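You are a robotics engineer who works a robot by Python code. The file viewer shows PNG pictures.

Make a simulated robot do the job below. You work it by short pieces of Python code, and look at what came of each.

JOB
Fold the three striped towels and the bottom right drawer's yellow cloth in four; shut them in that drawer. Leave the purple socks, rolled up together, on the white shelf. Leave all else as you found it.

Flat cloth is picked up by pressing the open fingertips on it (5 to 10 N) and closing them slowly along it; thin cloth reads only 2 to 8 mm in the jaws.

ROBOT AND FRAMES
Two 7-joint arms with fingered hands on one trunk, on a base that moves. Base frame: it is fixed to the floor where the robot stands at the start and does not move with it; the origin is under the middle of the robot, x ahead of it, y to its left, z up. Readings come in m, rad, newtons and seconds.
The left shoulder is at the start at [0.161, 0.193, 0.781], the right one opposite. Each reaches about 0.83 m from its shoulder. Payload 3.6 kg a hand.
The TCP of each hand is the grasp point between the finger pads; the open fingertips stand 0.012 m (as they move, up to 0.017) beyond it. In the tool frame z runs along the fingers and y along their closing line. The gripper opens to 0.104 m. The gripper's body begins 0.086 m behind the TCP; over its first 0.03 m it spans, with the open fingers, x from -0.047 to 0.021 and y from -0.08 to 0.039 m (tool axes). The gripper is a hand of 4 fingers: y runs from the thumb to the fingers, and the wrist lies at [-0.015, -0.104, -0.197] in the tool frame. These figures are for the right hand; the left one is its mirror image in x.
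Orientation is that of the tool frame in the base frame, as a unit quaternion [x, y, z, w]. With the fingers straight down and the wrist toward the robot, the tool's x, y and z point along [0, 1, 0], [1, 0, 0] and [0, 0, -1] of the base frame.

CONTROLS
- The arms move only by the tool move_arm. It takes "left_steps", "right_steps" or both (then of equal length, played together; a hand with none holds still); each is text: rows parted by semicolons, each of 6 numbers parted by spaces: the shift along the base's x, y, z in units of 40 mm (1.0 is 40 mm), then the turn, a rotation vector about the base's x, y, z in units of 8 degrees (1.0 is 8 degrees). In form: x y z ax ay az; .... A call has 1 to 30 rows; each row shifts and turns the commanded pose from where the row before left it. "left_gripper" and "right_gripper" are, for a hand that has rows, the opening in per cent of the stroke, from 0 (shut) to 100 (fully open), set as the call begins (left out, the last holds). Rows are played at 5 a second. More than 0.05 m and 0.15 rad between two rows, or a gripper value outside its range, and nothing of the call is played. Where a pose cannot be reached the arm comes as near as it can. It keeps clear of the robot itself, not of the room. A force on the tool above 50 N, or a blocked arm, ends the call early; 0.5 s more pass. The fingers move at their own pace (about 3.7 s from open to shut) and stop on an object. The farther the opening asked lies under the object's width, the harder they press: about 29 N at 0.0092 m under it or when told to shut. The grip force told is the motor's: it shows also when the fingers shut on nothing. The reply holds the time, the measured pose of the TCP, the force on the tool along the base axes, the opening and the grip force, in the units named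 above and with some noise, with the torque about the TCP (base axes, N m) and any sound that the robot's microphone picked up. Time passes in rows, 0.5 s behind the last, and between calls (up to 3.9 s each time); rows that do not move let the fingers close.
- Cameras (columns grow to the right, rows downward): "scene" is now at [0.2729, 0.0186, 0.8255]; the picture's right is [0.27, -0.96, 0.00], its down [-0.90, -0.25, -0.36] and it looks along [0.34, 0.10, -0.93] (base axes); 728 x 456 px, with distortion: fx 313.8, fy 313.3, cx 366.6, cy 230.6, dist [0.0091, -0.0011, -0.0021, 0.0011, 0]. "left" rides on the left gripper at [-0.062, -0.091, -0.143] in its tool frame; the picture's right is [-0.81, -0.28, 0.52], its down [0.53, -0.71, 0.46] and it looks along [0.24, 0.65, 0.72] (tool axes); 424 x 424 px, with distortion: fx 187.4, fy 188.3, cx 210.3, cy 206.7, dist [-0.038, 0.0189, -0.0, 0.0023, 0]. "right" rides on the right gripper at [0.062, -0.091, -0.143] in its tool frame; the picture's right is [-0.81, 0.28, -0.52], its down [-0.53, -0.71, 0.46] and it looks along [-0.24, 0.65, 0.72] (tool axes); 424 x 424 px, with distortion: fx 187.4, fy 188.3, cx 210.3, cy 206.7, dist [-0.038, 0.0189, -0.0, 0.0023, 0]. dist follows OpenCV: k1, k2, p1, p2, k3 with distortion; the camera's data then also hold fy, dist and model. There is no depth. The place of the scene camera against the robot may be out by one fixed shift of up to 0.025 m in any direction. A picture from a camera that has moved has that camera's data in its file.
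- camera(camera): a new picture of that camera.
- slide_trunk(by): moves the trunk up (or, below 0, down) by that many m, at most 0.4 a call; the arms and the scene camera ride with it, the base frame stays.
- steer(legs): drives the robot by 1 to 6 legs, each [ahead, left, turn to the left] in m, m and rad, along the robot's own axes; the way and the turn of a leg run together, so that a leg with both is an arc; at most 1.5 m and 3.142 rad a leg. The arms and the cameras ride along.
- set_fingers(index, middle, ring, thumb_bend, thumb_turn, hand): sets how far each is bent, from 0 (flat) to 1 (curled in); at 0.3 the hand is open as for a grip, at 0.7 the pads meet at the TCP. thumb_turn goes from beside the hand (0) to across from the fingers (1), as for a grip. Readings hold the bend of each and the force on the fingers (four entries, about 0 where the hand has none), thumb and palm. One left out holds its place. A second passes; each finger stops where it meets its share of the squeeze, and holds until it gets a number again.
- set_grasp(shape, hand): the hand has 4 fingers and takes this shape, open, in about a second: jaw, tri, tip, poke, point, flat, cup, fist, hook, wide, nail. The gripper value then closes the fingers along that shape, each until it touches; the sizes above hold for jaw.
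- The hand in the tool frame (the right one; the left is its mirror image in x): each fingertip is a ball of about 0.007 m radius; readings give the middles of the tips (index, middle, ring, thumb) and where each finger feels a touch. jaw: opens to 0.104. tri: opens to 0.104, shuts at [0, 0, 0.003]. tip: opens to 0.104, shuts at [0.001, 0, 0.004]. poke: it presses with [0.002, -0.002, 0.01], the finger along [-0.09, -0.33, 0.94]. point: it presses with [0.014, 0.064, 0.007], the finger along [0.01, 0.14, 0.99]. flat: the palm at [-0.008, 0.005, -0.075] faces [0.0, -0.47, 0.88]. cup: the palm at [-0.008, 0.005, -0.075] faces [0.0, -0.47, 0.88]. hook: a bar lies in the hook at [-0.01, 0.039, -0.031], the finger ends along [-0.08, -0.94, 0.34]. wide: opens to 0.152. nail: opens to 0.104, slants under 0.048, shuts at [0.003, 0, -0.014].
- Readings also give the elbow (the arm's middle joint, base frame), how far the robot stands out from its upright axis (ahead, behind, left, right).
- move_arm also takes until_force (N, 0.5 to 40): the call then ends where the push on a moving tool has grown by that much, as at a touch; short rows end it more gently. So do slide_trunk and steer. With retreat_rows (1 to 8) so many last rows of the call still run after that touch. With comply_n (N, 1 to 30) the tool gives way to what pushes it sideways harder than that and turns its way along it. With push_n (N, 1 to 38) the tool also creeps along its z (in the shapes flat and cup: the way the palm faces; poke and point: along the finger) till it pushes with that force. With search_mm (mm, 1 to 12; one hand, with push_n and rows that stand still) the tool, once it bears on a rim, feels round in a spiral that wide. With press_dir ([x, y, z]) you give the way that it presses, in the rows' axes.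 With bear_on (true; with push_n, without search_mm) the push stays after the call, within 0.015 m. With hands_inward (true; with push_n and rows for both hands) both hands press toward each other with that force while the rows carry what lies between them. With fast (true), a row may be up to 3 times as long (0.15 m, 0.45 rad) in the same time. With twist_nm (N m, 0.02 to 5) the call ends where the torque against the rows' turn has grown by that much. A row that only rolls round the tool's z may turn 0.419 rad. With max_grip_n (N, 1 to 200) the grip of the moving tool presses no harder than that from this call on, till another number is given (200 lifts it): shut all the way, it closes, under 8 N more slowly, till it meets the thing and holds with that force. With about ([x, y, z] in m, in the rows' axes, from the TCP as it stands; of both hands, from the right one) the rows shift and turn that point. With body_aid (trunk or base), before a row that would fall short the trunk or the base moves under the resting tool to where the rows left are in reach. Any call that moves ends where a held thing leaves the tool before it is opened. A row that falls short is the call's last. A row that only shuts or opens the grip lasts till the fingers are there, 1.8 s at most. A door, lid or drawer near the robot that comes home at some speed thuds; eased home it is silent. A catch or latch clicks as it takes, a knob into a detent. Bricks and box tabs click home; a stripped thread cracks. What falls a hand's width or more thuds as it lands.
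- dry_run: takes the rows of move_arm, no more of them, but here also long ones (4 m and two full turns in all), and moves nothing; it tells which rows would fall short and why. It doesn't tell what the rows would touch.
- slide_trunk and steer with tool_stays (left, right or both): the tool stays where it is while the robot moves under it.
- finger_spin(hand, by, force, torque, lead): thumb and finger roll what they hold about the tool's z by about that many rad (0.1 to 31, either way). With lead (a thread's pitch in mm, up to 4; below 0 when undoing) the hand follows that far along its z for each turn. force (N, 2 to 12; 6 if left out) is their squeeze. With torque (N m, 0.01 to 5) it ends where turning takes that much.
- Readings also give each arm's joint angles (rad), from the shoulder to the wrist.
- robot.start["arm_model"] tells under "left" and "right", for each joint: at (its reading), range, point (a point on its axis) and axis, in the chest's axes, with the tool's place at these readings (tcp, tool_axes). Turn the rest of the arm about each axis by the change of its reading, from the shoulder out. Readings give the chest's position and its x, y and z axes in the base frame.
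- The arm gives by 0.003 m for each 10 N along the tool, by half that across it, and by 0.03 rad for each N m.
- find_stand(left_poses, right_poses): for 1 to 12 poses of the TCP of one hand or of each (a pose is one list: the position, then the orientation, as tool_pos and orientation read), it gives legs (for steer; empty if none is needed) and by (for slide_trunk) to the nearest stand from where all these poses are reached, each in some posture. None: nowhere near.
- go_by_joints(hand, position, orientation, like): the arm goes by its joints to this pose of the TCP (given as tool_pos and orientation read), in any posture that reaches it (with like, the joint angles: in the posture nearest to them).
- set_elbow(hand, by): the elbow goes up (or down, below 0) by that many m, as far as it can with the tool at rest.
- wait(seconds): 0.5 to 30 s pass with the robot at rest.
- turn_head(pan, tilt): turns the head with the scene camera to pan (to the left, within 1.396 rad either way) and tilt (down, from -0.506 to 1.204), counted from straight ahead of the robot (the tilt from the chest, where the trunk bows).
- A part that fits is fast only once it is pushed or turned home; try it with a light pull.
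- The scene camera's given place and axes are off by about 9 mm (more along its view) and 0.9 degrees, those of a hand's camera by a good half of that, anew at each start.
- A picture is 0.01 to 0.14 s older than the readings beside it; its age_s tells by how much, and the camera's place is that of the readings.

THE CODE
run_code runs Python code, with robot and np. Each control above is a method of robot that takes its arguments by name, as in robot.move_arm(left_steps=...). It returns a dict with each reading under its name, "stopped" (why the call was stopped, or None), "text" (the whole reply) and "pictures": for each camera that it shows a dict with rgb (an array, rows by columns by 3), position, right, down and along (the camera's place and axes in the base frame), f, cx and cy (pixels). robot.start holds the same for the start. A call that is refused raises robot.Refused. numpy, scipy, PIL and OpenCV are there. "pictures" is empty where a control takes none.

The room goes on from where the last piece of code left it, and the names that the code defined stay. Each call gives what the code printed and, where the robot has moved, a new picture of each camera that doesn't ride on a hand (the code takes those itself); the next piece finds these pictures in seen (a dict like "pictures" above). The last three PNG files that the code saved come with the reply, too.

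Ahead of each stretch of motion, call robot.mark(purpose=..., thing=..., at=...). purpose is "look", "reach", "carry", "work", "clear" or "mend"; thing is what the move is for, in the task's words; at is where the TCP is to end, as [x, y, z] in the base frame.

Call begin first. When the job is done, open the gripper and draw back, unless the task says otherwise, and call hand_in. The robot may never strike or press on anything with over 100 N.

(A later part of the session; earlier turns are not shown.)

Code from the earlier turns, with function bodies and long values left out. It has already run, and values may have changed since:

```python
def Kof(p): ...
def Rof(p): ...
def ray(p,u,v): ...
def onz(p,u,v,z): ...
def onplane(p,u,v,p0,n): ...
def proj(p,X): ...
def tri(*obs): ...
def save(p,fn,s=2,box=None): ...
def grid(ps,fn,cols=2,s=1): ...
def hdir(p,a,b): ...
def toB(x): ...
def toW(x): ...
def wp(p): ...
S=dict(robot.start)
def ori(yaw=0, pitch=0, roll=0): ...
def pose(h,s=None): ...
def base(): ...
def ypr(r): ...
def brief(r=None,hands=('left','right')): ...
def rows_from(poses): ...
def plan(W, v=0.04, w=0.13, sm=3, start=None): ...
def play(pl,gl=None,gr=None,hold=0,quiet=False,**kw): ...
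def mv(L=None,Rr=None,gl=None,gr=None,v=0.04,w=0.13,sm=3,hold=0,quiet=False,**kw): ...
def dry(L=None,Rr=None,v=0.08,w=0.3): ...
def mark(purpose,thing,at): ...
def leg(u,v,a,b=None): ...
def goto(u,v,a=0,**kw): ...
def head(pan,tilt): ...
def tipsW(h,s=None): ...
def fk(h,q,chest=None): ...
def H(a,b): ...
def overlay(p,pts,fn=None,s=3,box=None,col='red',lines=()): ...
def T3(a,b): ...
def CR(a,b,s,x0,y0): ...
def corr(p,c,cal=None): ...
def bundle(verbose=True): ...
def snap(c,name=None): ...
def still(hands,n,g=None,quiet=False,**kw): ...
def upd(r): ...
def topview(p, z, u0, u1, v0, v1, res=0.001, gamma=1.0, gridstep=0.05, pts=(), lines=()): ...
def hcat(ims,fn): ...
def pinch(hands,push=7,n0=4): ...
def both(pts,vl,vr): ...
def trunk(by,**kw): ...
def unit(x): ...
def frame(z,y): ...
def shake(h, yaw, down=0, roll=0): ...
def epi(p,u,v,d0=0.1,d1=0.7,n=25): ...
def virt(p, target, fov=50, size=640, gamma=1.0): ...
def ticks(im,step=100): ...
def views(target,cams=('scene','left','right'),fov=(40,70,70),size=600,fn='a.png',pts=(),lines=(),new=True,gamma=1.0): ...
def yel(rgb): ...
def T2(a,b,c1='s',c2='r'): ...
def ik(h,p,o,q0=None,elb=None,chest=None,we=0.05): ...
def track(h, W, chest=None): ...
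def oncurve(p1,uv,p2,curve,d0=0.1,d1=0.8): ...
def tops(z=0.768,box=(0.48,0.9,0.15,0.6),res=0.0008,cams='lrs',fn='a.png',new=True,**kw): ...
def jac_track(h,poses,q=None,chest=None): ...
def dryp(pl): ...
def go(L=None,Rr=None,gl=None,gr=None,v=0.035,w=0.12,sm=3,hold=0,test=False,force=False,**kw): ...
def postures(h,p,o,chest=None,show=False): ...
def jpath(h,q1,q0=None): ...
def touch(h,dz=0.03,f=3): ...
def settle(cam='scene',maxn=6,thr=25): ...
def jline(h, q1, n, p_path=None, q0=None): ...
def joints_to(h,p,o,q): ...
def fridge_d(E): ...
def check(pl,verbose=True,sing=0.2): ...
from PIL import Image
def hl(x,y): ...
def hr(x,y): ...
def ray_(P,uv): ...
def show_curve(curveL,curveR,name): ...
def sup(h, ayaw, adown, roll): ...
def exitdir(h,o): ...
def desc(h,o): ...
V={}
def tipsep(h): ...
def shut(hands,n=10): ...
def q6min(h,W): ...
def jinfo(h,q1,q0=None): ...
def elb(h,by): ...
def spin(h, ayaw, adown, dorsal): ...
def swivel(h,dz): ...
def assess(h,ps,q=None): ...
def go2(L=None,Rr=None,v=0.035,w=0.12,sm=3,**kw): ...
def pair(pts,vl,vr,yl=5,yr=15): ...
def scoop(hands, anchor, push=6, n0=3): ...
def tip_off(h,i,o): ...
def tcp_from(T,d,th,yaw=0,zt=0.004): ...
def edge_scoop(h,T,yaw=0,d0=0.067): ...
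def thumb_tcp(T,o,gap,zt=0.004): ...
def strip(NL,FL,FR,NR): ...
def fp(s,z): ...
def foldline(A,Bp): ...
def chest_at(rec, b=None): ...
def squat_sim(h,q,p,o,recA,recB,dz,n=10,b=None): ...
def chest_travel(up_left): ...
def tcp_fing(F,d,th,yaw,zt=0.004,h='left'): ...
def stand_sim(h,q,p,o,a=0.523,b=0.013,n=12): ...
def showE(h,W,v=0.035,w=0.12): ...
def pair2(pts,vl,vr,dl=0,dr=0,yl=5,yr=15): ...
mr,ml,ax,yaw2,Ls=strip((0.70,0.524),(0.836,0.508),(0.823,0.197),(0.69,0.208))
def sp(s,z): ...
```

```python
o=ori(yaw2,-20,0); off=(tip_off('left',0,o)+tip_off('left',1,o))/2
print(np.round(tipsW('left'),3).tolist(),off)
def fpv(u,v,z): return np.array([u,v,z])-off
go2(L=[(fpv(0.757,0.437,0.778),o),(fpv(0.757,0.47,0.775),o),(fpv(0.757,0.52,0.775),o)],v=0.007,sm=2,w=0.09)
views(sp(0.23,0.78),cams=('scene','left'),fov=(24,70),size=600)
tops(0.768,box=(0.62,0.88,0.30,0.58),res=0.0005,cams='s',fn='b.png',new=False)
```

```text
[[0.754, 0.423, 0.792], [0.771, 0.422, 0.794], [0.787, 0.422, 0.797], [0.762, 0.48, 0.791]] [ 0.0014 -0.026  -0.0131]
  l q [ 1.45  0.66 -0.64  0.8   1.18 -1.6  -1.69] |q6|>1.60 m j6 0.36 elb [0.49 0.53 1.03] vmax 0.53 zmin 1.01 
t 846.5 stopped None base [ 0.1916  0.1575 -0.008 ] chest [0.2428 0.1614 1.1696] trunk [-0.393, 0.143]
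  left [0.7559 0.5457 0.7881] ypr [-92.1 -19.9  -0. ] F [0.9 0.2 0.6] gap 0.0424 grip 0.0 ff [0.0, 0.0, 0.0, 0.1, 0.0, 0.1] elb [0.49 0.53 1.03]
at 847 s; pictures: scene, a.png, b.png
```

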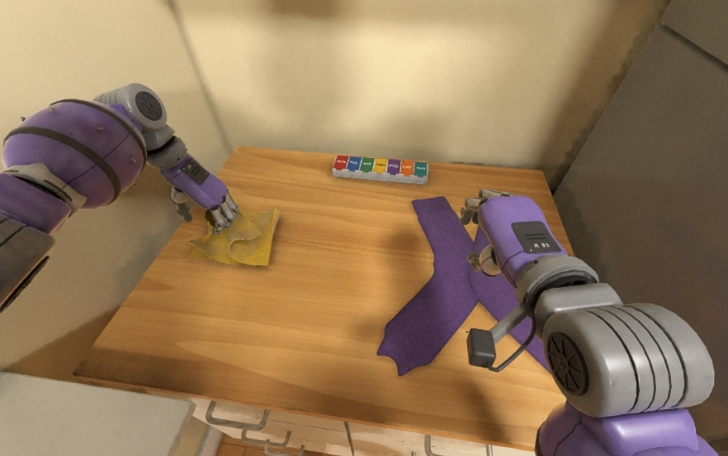

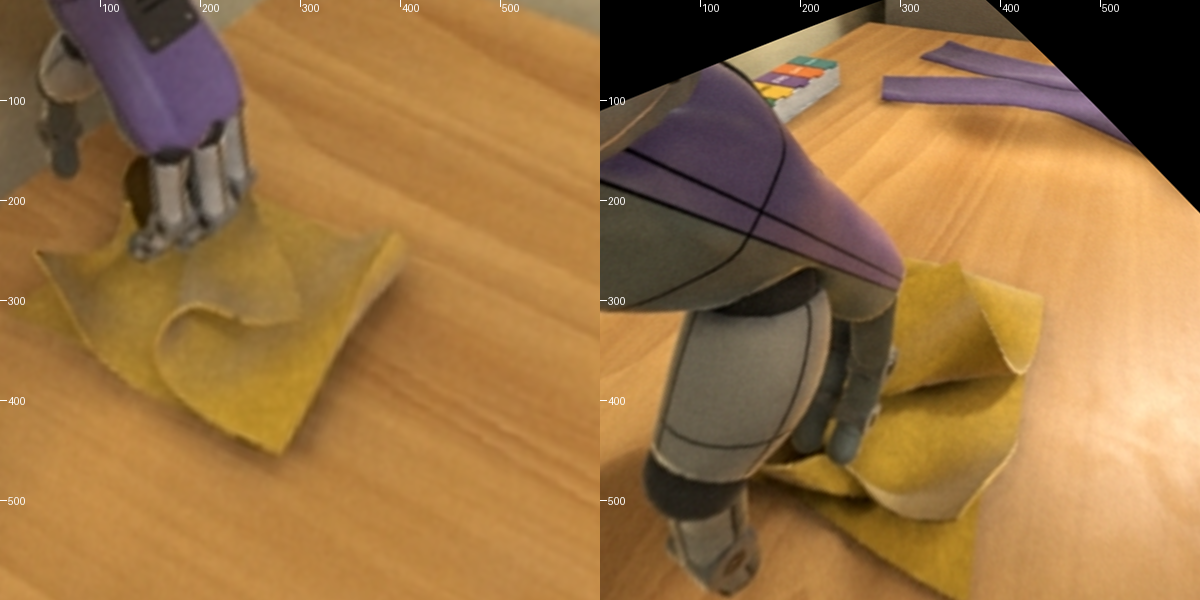

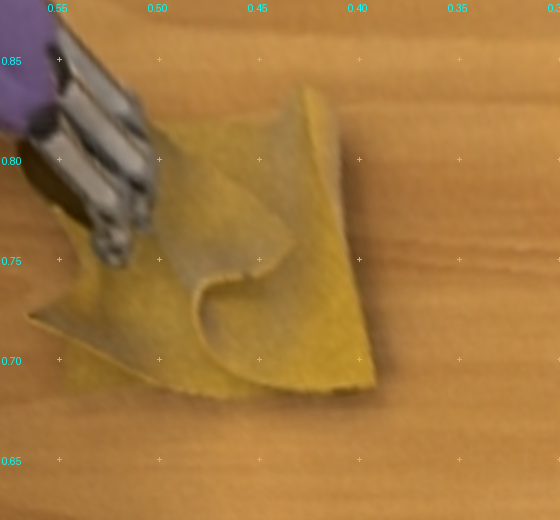

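```python
p,o=pose('left')
go2(L=[(p+[0,-0.003,0.03],o),((0.75,0.45,0.86),ori(-85,-12,0))],v=[0.015,0.025])
views((0.755,0.47,0.775),cams=('scene','left'),fov=(24,65),size=700)
tops(0.770,box=(0.62,0.88,0.34,0.60),res=0.0004,cams='sl',fn='b.png',new=False)
```

```text
l q [ 1.38  0.67 -0.52  1.2   1.27 -1.71 -1.24] |q6|>1.62 m j6 0.29 elb [0.48 0.53 1.02] vmax 0.54 zmin 1.02 
t 848.7 stopped None base [ 0.1916  0.1575 -0.008 ] chest [0.2428 0.1614 1.1697] trunk [-0.393, 0.143]
  left [0.7496 0.4498 0.8606] ypr [-84.8 -12.2   0. ] F [1.  0.4 0.4] gap 0.0424 grip 0.0 ff [0.0, 0.0, 0.0, 0.0, 0.1, 0.0] elb [0.48 0.54 1.02]
at 849 s; pictures: scene, a.png, b.png
```

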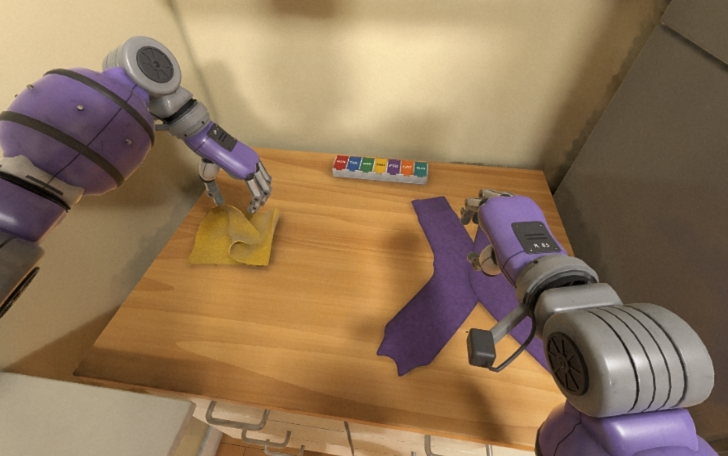

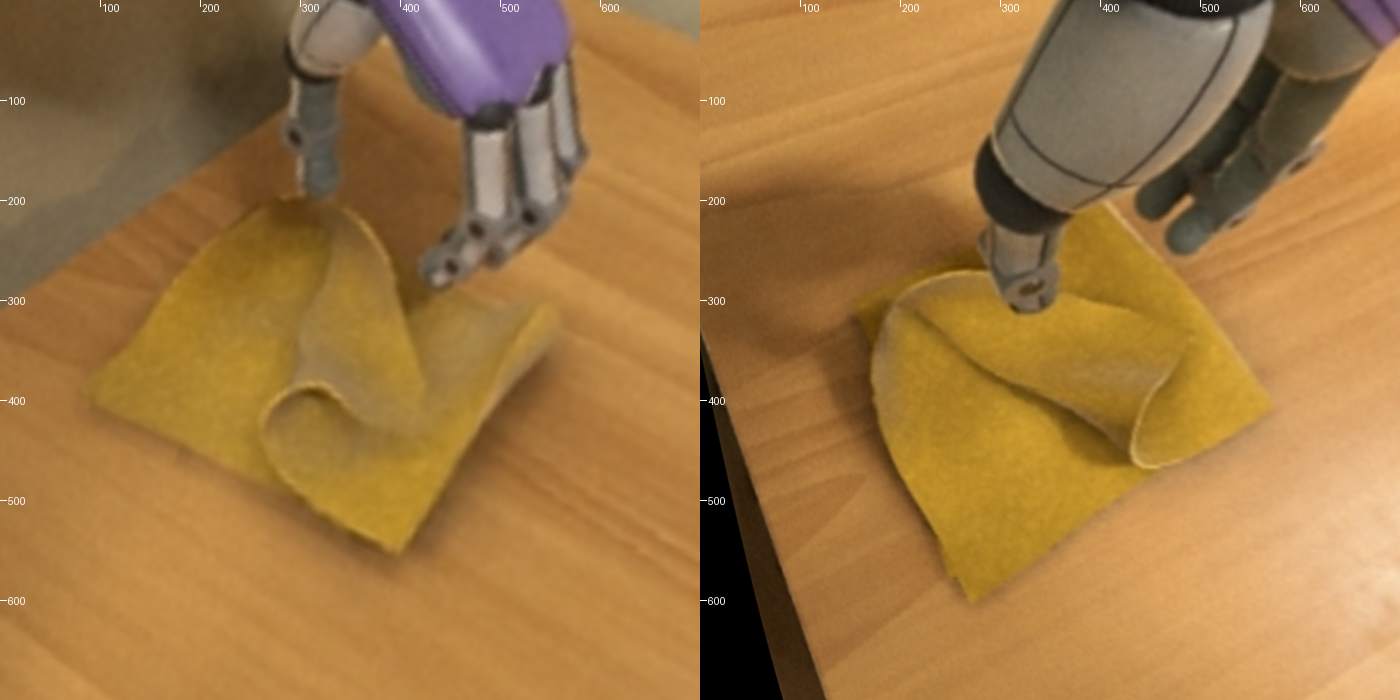

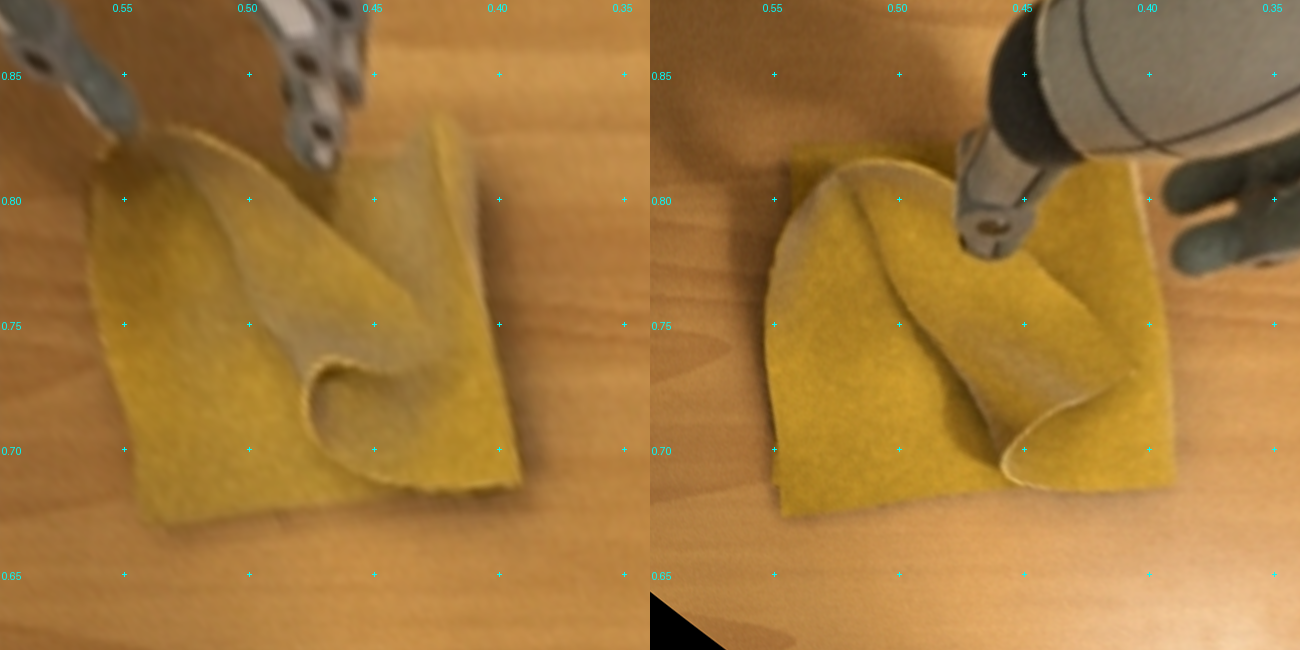

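```python
print('corner',tri((V['s'],426,428),(V['l'],491,340)))
nearS=[(426,428),(385,428),(355,418),(335,392),(310,384),(280,395),(263,425),(272,465),(320,512),(395,552)]
for px in [(475,365),(450,390),(435,420),(430,445),(450,466),(500,448),(560,412)]: print('near',px,[np.round(x[0],3) for x in oncurve(V['l'],px,V['s'],nearS)[:2]])
endS=[(426,428),(423,385),(405,320),(380,250),(345,208),(300,194),(260,205),(200,255),(150,320),(90,390)]
for px in [(450,320),(400,305),(362,295),(280,272),(230,275),(195,300),(175,350),(185,440)]: print('end',px,[np.round(x[0],3) for x in oncurve(V['l'],px,V['s'],endS)[:2]])
print('fold near',tri((V['s'],398,552),(V['l'],572,408)),'fold far',tri((V['s'],552,300),(V['l'],410,200)),'NL',tri((V['s'],88,395),(V['l'],275,602)))
```

```text
corner (array([0.7287, 0.413 , 0.787 ]), [0.0017, 0.0017])
near (475, 365) [array([0.721, 0.426, 0.787])]
near (450, 390) [array([0.714, 0.445, 0.799]), array([0.726, 0.42 , 0.711])]
near (435, 420) [array([0.706, 0.457, 0.799]), array([0.714, 0.44 , 0.724])]
near (430, 445) [array([0.699, 0.462, 0.792]), array([0.702, 0.453, 0.746])]
near (450, 466) [array([0.688, 0.455, 0.773])]
near (500, 448) [array([0.685, 0.43 , 0.769]), array([0.685, 0.446, 0.82 ])]
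near (560, 412) [array([0.687, 0.397, 0.769]), array([0.686, 0.426, 0.835])]
end (450, 320) [array([0.745, 0.424, 0.783]), array([0.718, 0.46 , 0.885])]
end (400, 305) [array([0.732, 0.465, 0.871]), array([0.761, 0.441, 0.783])]
end (362, 295) [array([0.744, 0.471, 0.858]), array([0.773, 0.455, 0.785])]
end (280, 272) [array([0.795, 0.484, 0.796])]
end (230, 275) [array([0.819, 0.504, 0.767])]
end (195, 300) [array([0.899, 0.537, 0.607]), array([0.796, 0.522, 0.802])]
end (175, 350) [array([0.78 , 0.538, 0.801])]
end (185, 440) [array([0.749, 0.552, 0.78 ])]
fold near (array([0.6861, 0.3917, 0.7709]), [0.0005, 0.0005]) fold far (array([0.8073, 0.4117, 0.7945]), [0.005, 0.005]) NL (array([0.6743, 0.545 , 0.7642]), [0.002, 0.002])
at 849 s; pictures: none, as the robot has not moved
```

```python
mark('mend','yellow cloth: turned-back corner',(0.732,0.425,0.795))
yw=-85; G,oG=tcp_fing((0.730,0.399,0.7815),0.045,-24,yw); print(G)
go2(L=[(G+[0,-0.003,0.03],oG),(G,oG)],gl=30,v=[0.025,0.008])
print(np.round(tipsW('left'),3).tolist())
views((0.735,0.425,0.785),cams=('scene','left'),fov=(16,45),size=640)
```

```text
[0.7284 0.4179 0.7943]
  l q [ 1.29  0.63 -0.68  1.34  1.1  -1.62 -1.08] |q6|>1.62 m j6 0.32 elb [0.47 0.52 0.99] vmax 0.54 zmin 0.99 
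t 850.6 stopped None base [ 0.1916  0.1575 -0.008 ] chest [0.2428 0.1614 1.1697] trunk [-0.393, 0.143]
  left [0.7286 0.4176 0.7935] ypr [-85.  -23.8  -0.2] F [0.9 0.2 1.1] gap 0.0312 grip 0.0 ff [0.1, 0.0, 0.0, 0.1, 0.0, 0.1] elb [0.47 0.52 0.99]
[[0.724, 0.397, 0.781], [0.741, 0.399, 0.781], [0.758, 0.398, 0.784], [0.727, 0.441, 0.8]]
at 851 s; pictures: scene, a.png
```

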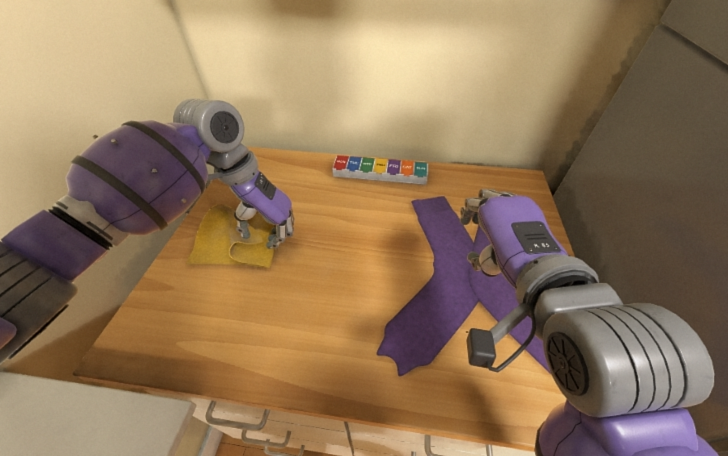

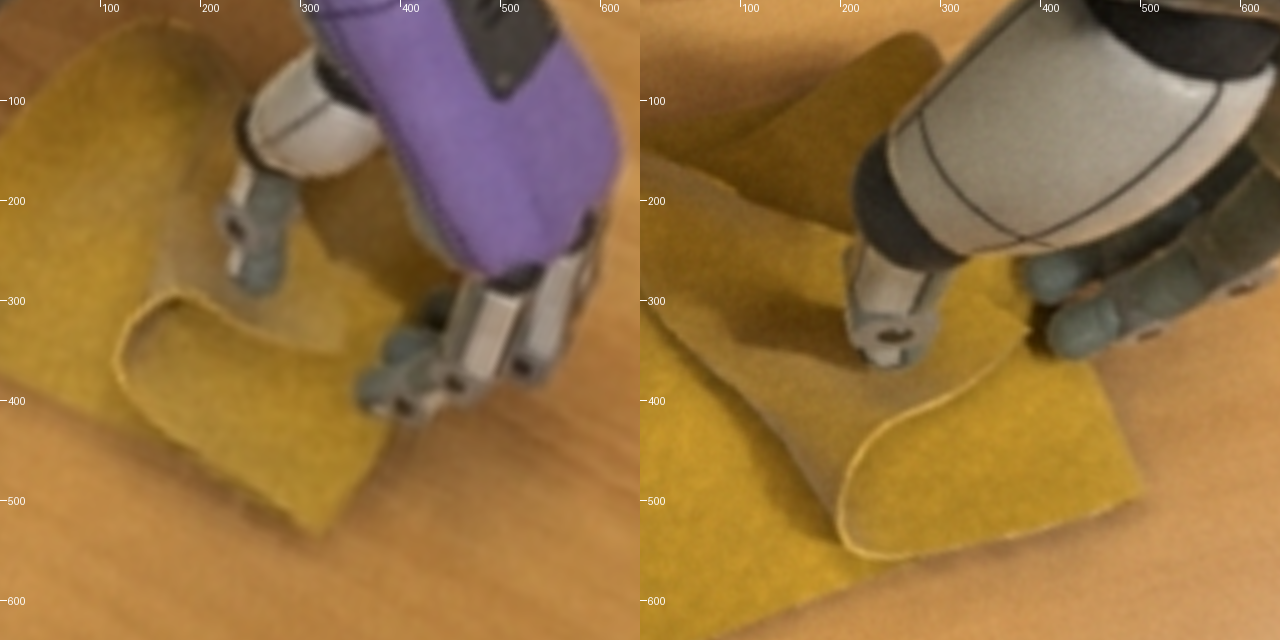

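```python
ps=[pose('left')]+[tcp_fing((0.730,0.399+0.0052*i,0.7805+0.0004*i),max(0.013,0.045-0.0056*max(0,i-0.5)),-24,yw) for i in range(1,7)]
play({'left':ps},gl=0,hold=4,max_grip_n=200)
print(tipsep('left'),np.round(tipsW('left'),3).tolist())
views((0.735,0.435,0.785),cams=('scene','left'),fov=(16,45),size=640)
```

```text
t 853.0 stopped None base [ 0.1916  0.1575 -0.008 ] chest [0.2428 0.1614 1.1697] trunk [-0.393, 0.143]
  left [0.7298 0.4355 0.7895] ypr [-85.  -24.   -0.2] F [ 1.  -0.   1.2] gap 0.0 grip 28.9 ff [0.1, 0.0, 0.0, 0.0, 0.0, 0.0] elb [0.46 0.53 0.99]
[ 0.0003 -0.0023 -0.0017] [[0.724, 0.435, 0.785], [0.742, 0.438, 0.788], [0.758, 0.438, 0.789], [0.732, 0.434, 0.789]]
at 854 s; pictures: scene, a.png
```

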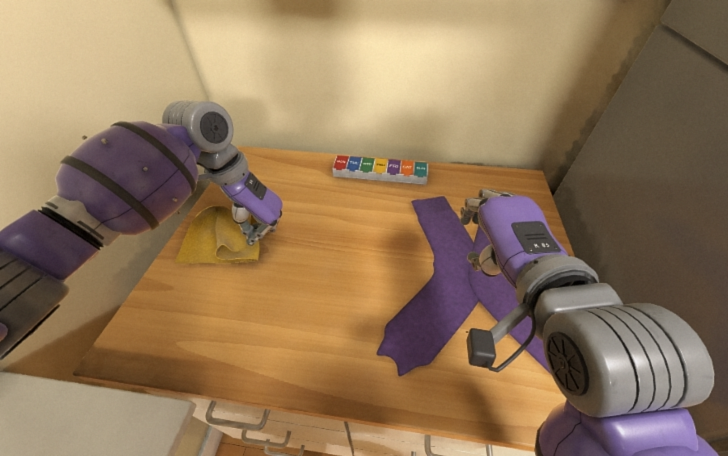

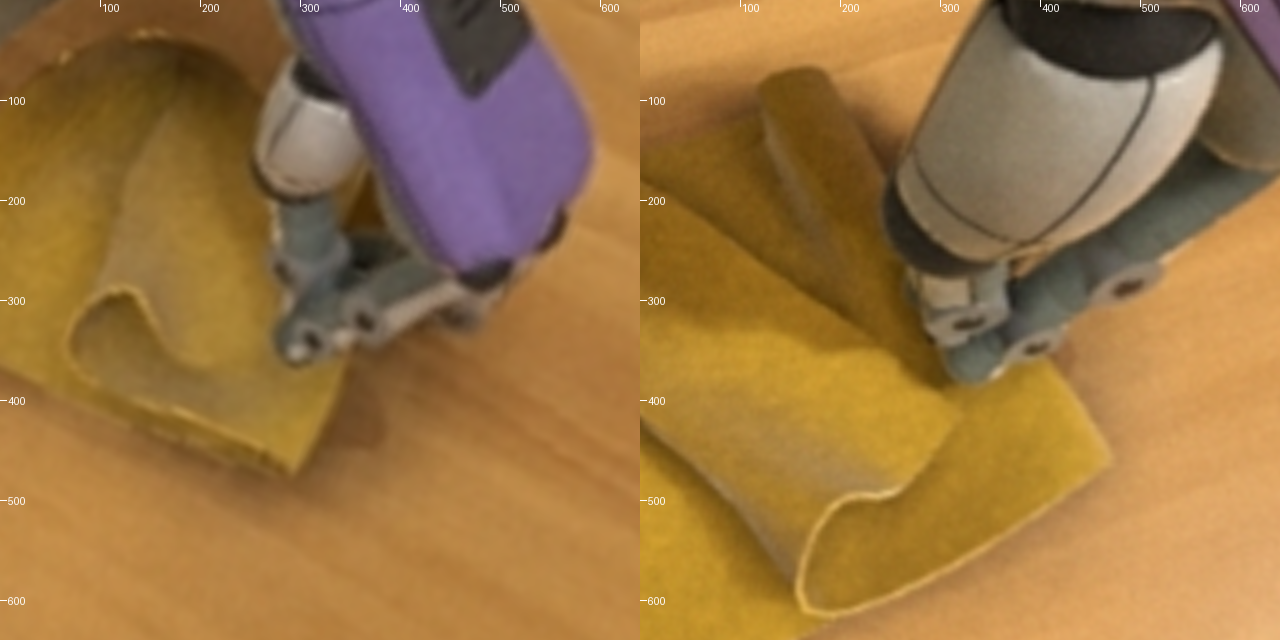

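```python
p,o=pose('left')
go2(L=[(p+[0,-0.012,0.02],o),((0.75,0.435,0.85),ori(-85,-8,0))],v=[0.015,0.025],gl=50)
views((0.745,0.49,0.775),cams=('scene','left'),fov=(24,65),size=700)
tops(0.770,box=(0.62,0.88,0.36,0.62),res=0.0004,cams='sl',fn='b.png',new=False)
```

```text
l q [ 1.36  0.66 -0.52  1.19  1.34 -1.66 -1.25] |q6|>1.62 m j6 0.35 elb [0.47 0.53 1.01] vmax 0.53 zmin 0.99 
t 857.3 stopped None base [ 0.1916  0.1575 -0.008 ] chest [0.2428 0.1614 1.1697] trunk [-0.393, 0.143]
  left [0.7504 0.4351 0.8503] ypr [-85.1  -8.2   0.3] F [0.5 0.2 0.3] gap 0.0507 grip 0.0 ff [0.1, 0.0, 0.0, 0.1, 0.0, 0.0] elb [0.47 0.53 1.01]
at 857 s; pictures: scene, a.png, b.png
```

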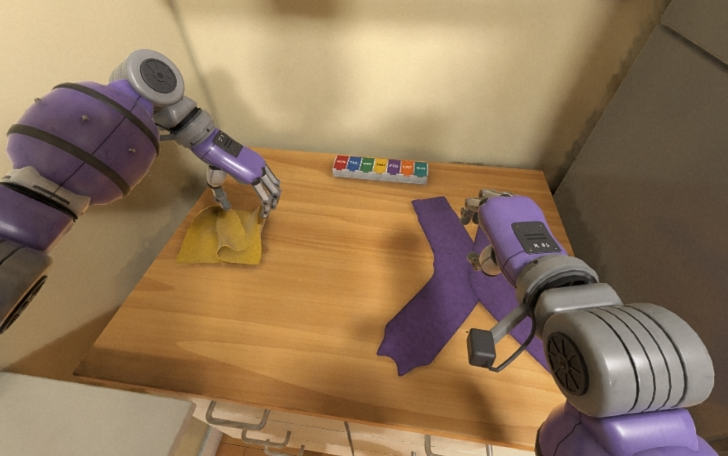

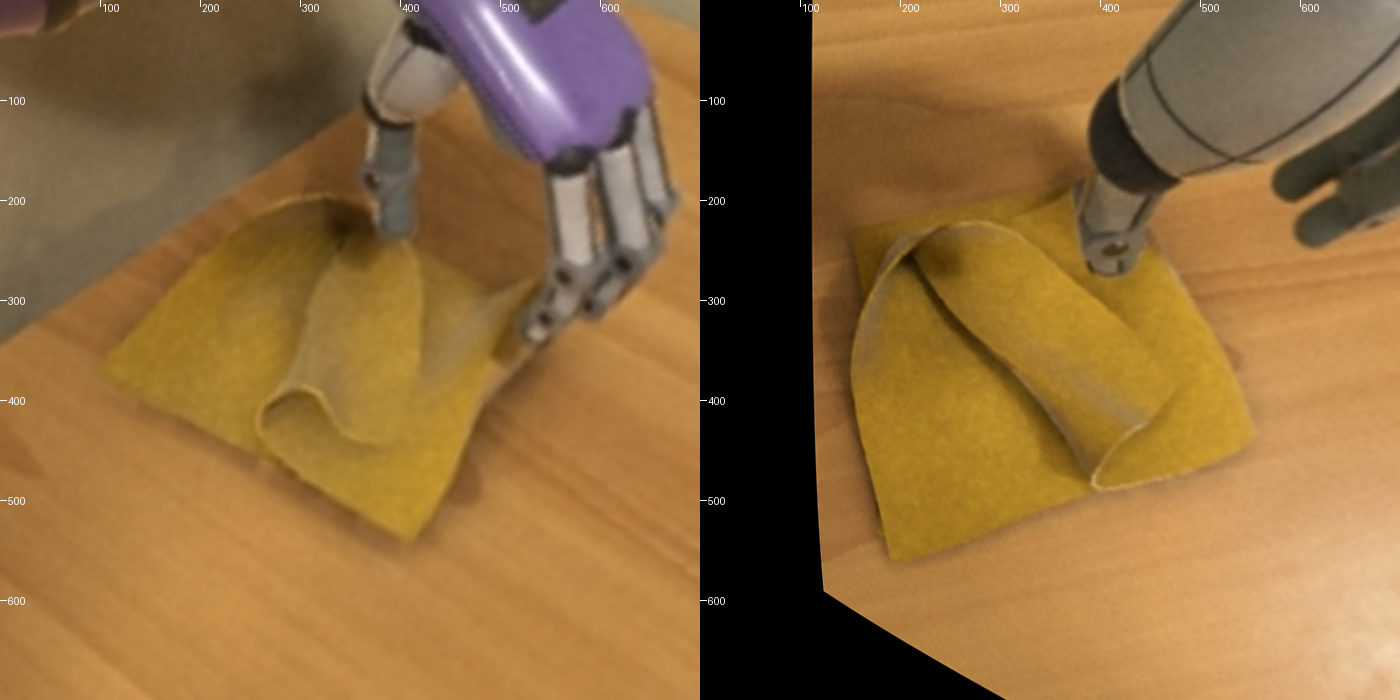

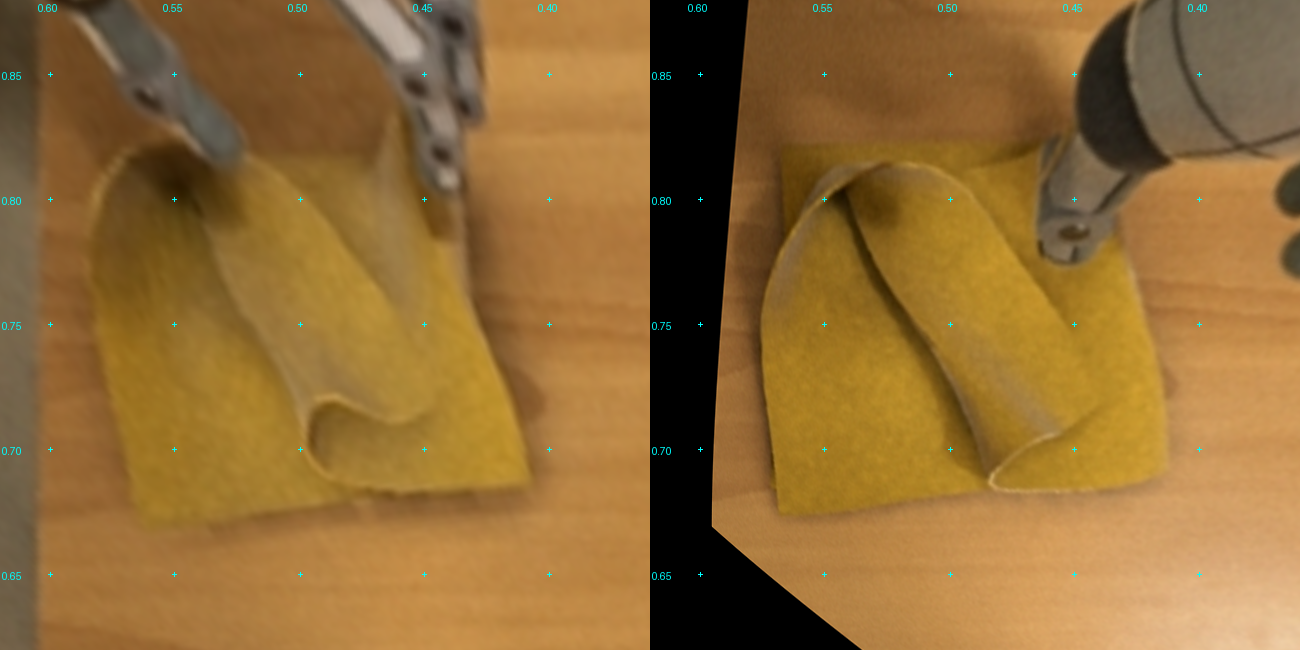

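```python
views((0.715,0.455,0.78),cams=('scene','left','right'),fov=(10,26,14),size=600,gamma=1.3)
```

```text
at 857 s; pictures: a.png
```

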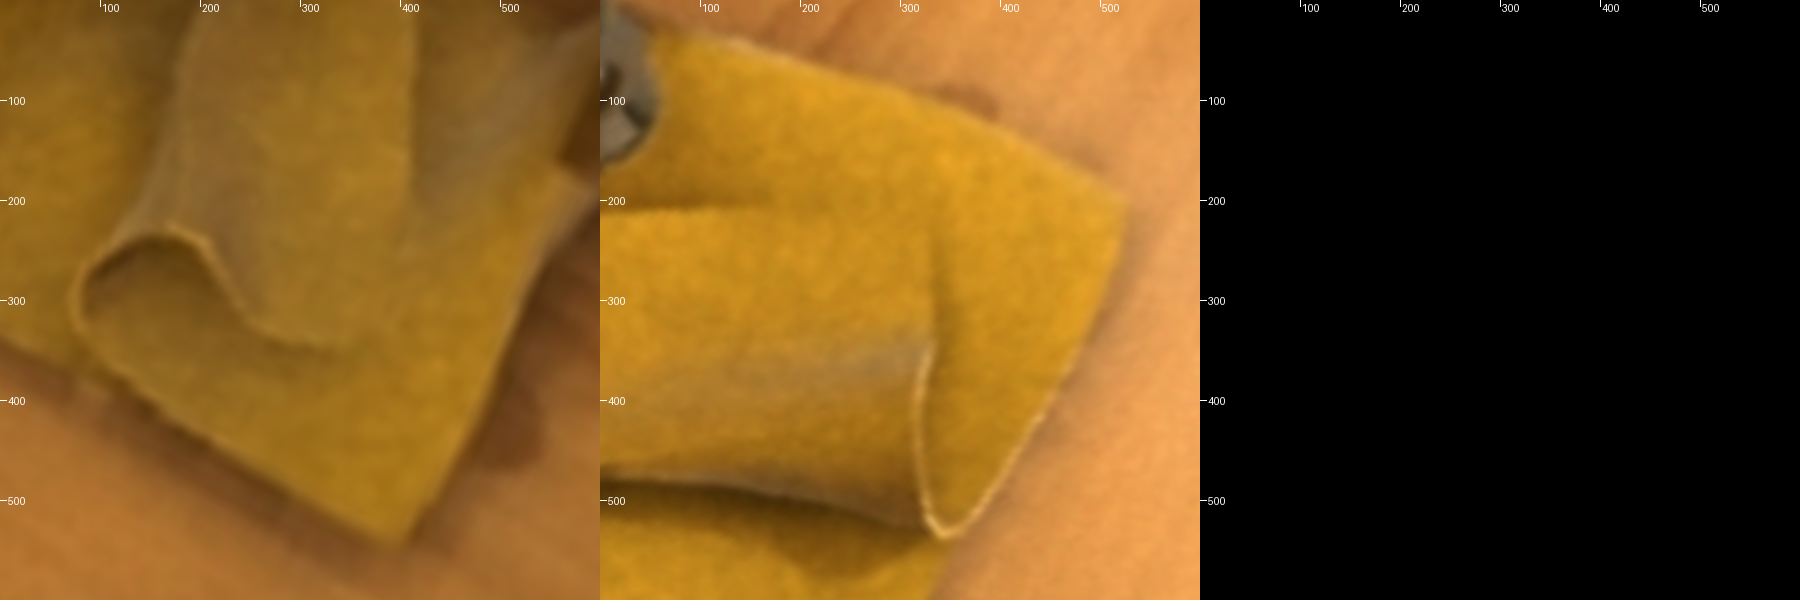

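```python
print('corner',tri((V['s'],395,335),(V['l'],335,205)))
nearS=[(395,335),(330,346),(270,335),(240,300),(205,240),(170,228),(110,245),(72,300),(100,365),(200,440),(395,545)]
for px in [(335,260),(335,330),(322,380),(318,440),(325,505),(345,537),(440,420),(525,205)]: print('near',px,[np.round(x[0],3) for x in oncurve(V['l'],px,V['s'],nearS)[:2]])
endS=[(395,335),(405,250),(412,150),(415,0)]
for px in [(250,207),(150,207),(50,210),(0,212)]: print('end',px,[np.round(x[0],3) for x in oncurve(V['l'],px,V['s'],endS)[:2]])
```

```text
corner (array([0.7199, 0.4363, 0.779 ]), [0.0005, 0.0005])
near (335, 260) [array([0.714, 0.444, 0.775]), array([0.722, 0.431, 0.723])]
near (335, 330) [array([0.707, 0.455, 0.776]), array([0.712, 0.445, 0.728])]
near (322, 380) [array([0.702, 0.468, 0.798]), array([0.708, 0.457, 0.733])]
near (318, 440) [array([0.698, 0.476, 0.797]), array([0.701, 0.469, 0.742])]
near (325, 505) [array([0.691, 0.483, 0.791]), array([0.693, 0.48 , 0.757])]
near (345, 537) [array([0.686, 0.485, 0.784])]
near (440, 420) [array([0.683, 0.458, 0.77 ]), array([0.683, 0.466, 0.814])]
near (525, 205) [array([0.69 , 0.429, 0.807]), array([0.692, 0.412, 0.763])]
end (250, 207) [array([0.733, 0.445, 0.777])]
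end (150, 207) [array([0.747, 0.455, 0.779])]
end (50, 210) [array([0.761, 0.466, 0.779])]
end (0, 212) [array([0.768, 0.471, 0.781])]
at 857 s; pictures: none, as the robot has not moved
```

```python
r=upd(robot.set_grasp(shape='tip',hand='left'))
print(S['left_fingertips'],S['left_bend'],S['left_finger_gap'])
```

```text
[[0.0004, 0.058, 0.0021], [0.0084, -0.0043, -0.0421], [0.0239, -0.0074, -0.0532], [0.0003, -0.0599, 0.0012]] [0.32, 0.9, 0.93, 0.35, 0.98] 0.091
at 858 s; pictures: scene
```

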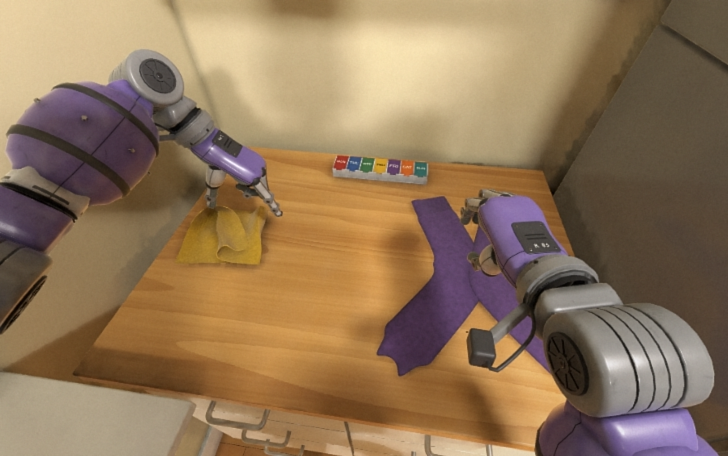

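```python
yw=-88; oG=ori(yw,-2,0); G=np.array([0.724,0.460,0.812])
go2(L=[(G,oG)],gl=19,v=0.006,hold=3)
print(np.round(tipsW('left'),3).tolist(),S['left_fingertips'])
views((0.72,0.455,0.782),cams=('scene','left'),fov=(14,40),size=640,gamma=1.2,pts=[np.r_[tipsW('left')[i][:2],0.778] for i in (0,3)])
```

```text
l q [ 1.23  0.72 -0.45  1.15  1.44 -1.63 -1.44] |q6|>1.63 m j6 0.35 elb [0.45 0.55 1.  ] vmax 0.55 zmin 1.00 
t 861.3 stopped None base [ 0.1916  0.1575 -0.008 ] chest [0.2428 0.1615 1.1697] trunk [-0.393, 0.143]
  left [0.7242 0.4599 0.8122] ypr [-88.   -2.2  -0.3] F [0.5 0.2 0.1] gap 0.0182 grip 0.1 ff [0.0, 0.0, 0.0, 0.1, 0.0, 0.0] elb [0.45 0.55 1.  ]
[[0.724, 0.444, 0.808], [0.733, 0.462, 0.86], [0.749, 0.465, 0.868], [0.724, 0.478, 0.81]] [[-0.0007, 0.0159, 0.0037], [0.009, -0.0037, -0.0473], [0.0248, -0.0067, -0.0552], [0.0003, -0.0176, 0.0032]]
at 861 s; pictures: scene, a.png
```

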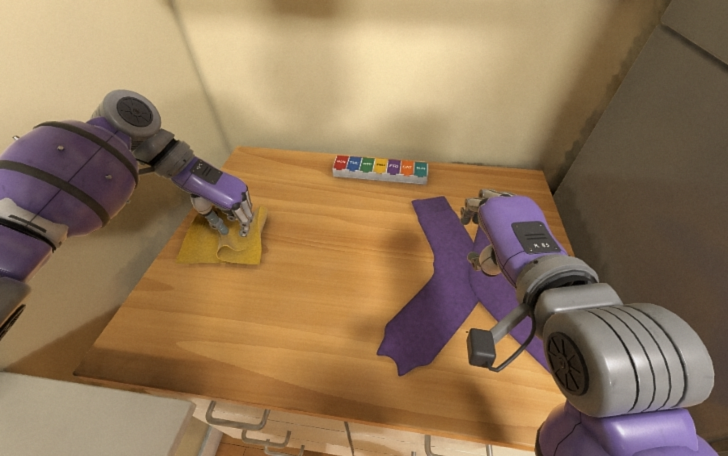

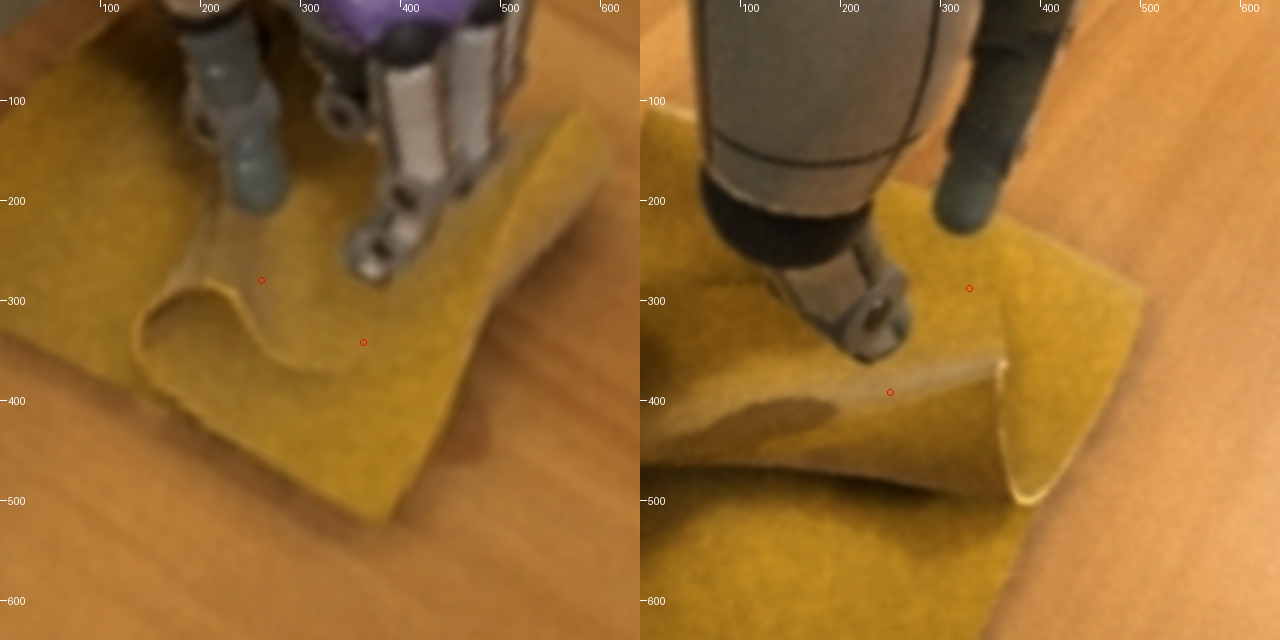

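```python
play(plan({'left':[(np.array([0.724,0.461,0.774]),oG)]},0.004,0.1,1),until_force=1.2,quiet=True)
brief(hands=['left']); print(np.round(tipsW('left'),3).tolist())
views((0.72,0.455,0.782),cams=('scene','left'),fov=(14,40),size=500,gamma=1.2,fn='b.png')
```

```text
t 863.6 stopped stopped in row 9 (left hand): the force on the tool changed by as much as was asked; the commanded pose now lies on the row's line, as far along as the tool got base [ 0.1916  0.1575 -0.008 ] chest [0.2428 0.1614 1.1697] trunk [-0.394, 0.143]
  left [0.7245 0.4604 0.7853] ypr [-88.1  -2.    0.1] F [0.  0.3 0.1] gap 0.0213 grip 0.1 ff [0.0, 0.0, 0.0, 0.0, 0.0, 0.0] elb [0.45 0.54 0.99]
[[0.724, 0.445, 0.781], [0.733, 0.463, 0.833], [0.749, 0.466, 0.841], [0.724, 0.479, 0.784]]
at 864 s; pictures: scene, b.png
```

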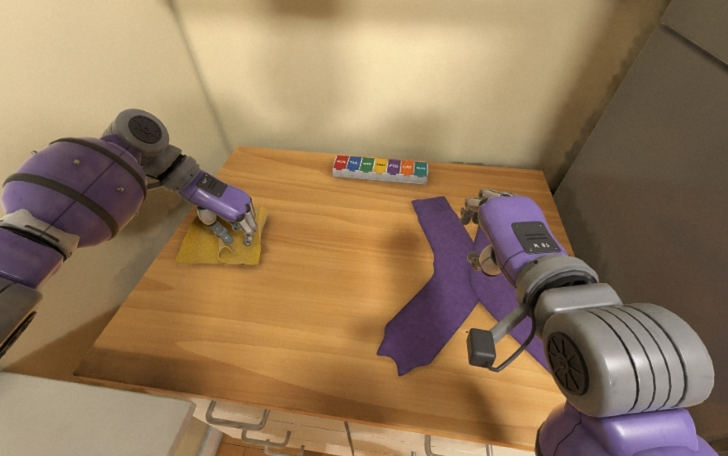

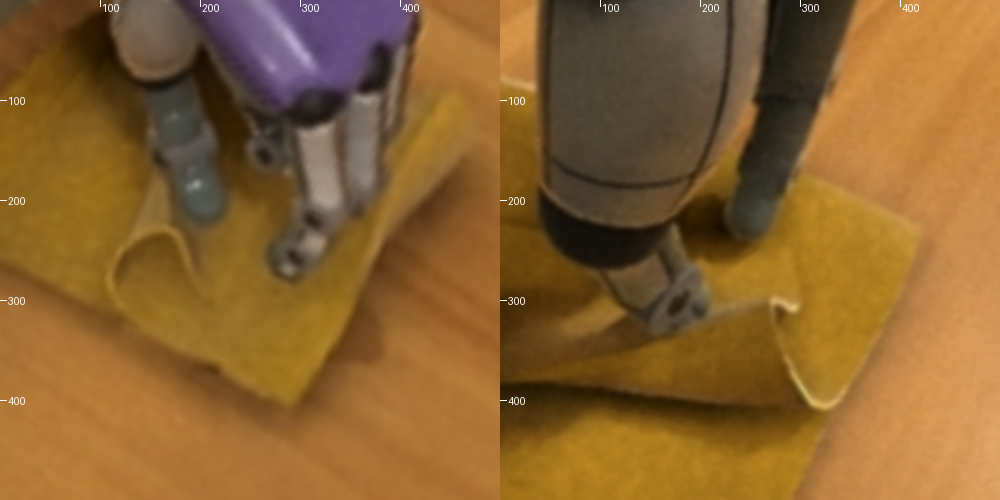

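```python
views((0.72,0.452,0.776),cams=('scene','left'),fov=(8,22),size=700,gamma=1.2)
im=np.array(Image.open('a.png')).astype(np.float32); g=im[...,1]; lo,hi=np.percentile(g,15),np.percentile(g,97)
Image.fromarray(np.clip((g-lo)/(hi-lo)*255,0,255).astype(np.uint8)).save('b.png')
```

```text
at 864 s; pictures: a.png, b.png
```

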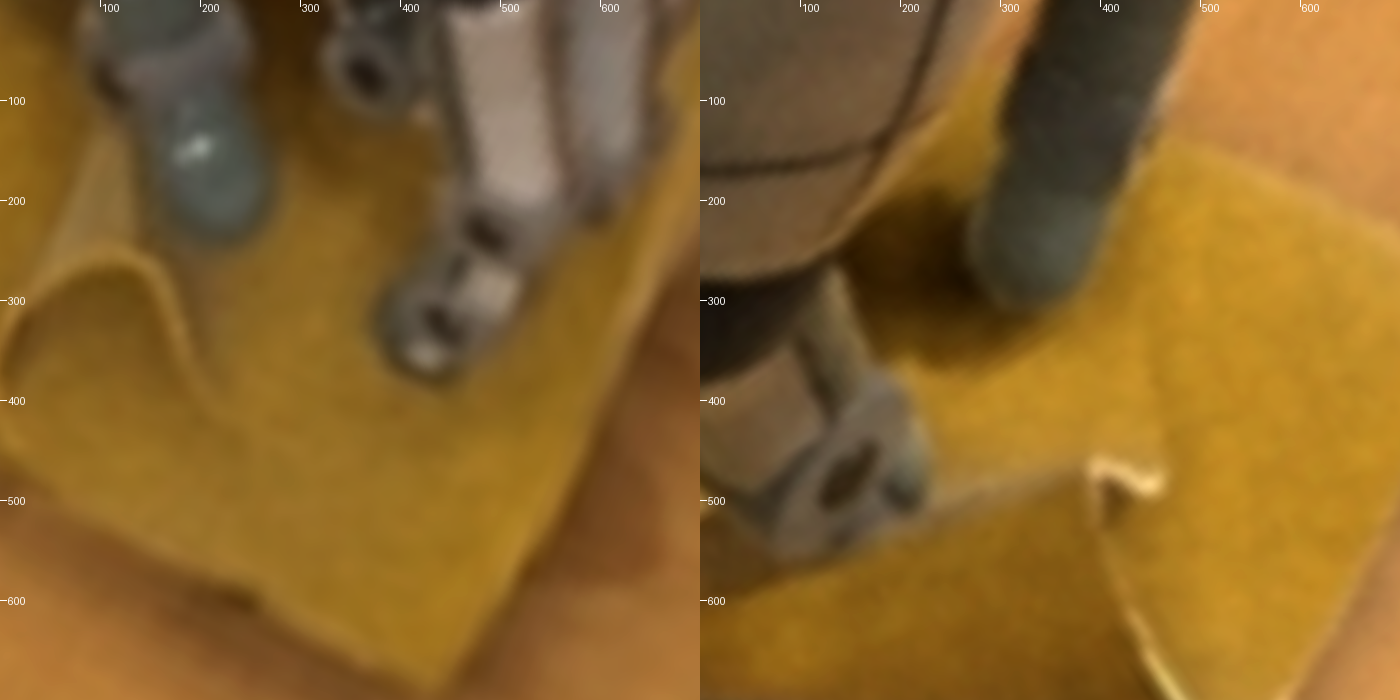

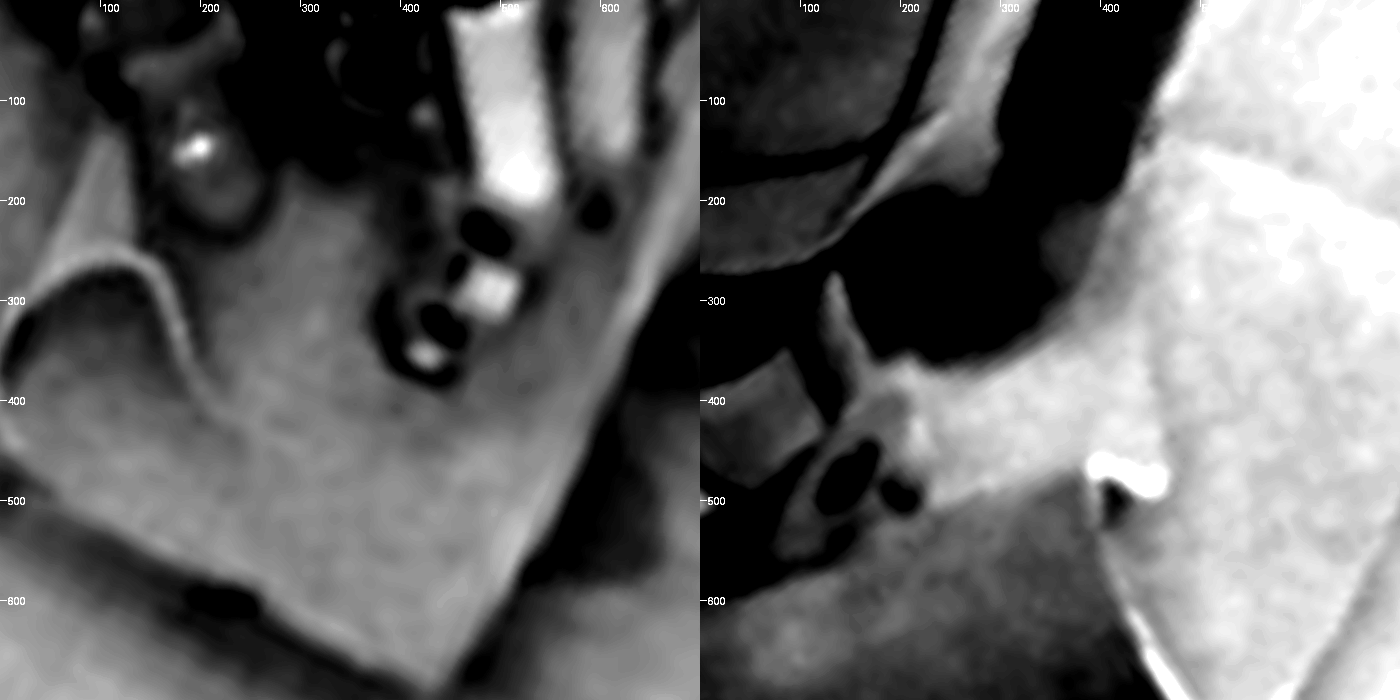

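```python
still(['left'],2,push_n=2,quiet=True)
still(['left'],7,g=0,push_n=2,max_grip_n=200)
print(tipsep('left'),np.round(tipsW('left'),3).tolist())
views((0.72,0.455,0.78),cams=('scene','left'),fov=(14,36),size=640,gamma=1.1)
```

```text
t 869.6 stopped None base [ 0.1916  0.1575 -0.008 ] chest [0.2426 0.1615 1.1697] trunk [-0.394, 0.143]
  left [0.7243 0.4611 0.772 ] ypr [-88.1  -2.    0.1] F [0.3 0.9 1.9] gap 0.0 grip 28.8 ff [0.0, 0.0, 0.0, 0.0, 0.0, 0.0] elb [0.45 0.54 0.99]
[-0.0285 -0.007  -0.0137] [[0.718, 0.479, 0.779], [0.733, 0.456, 0.825], [0.749, 0.463, 0.838], [0.733, 0.451, 0.773]]
at 870 s; pictures: scene, a.png
```

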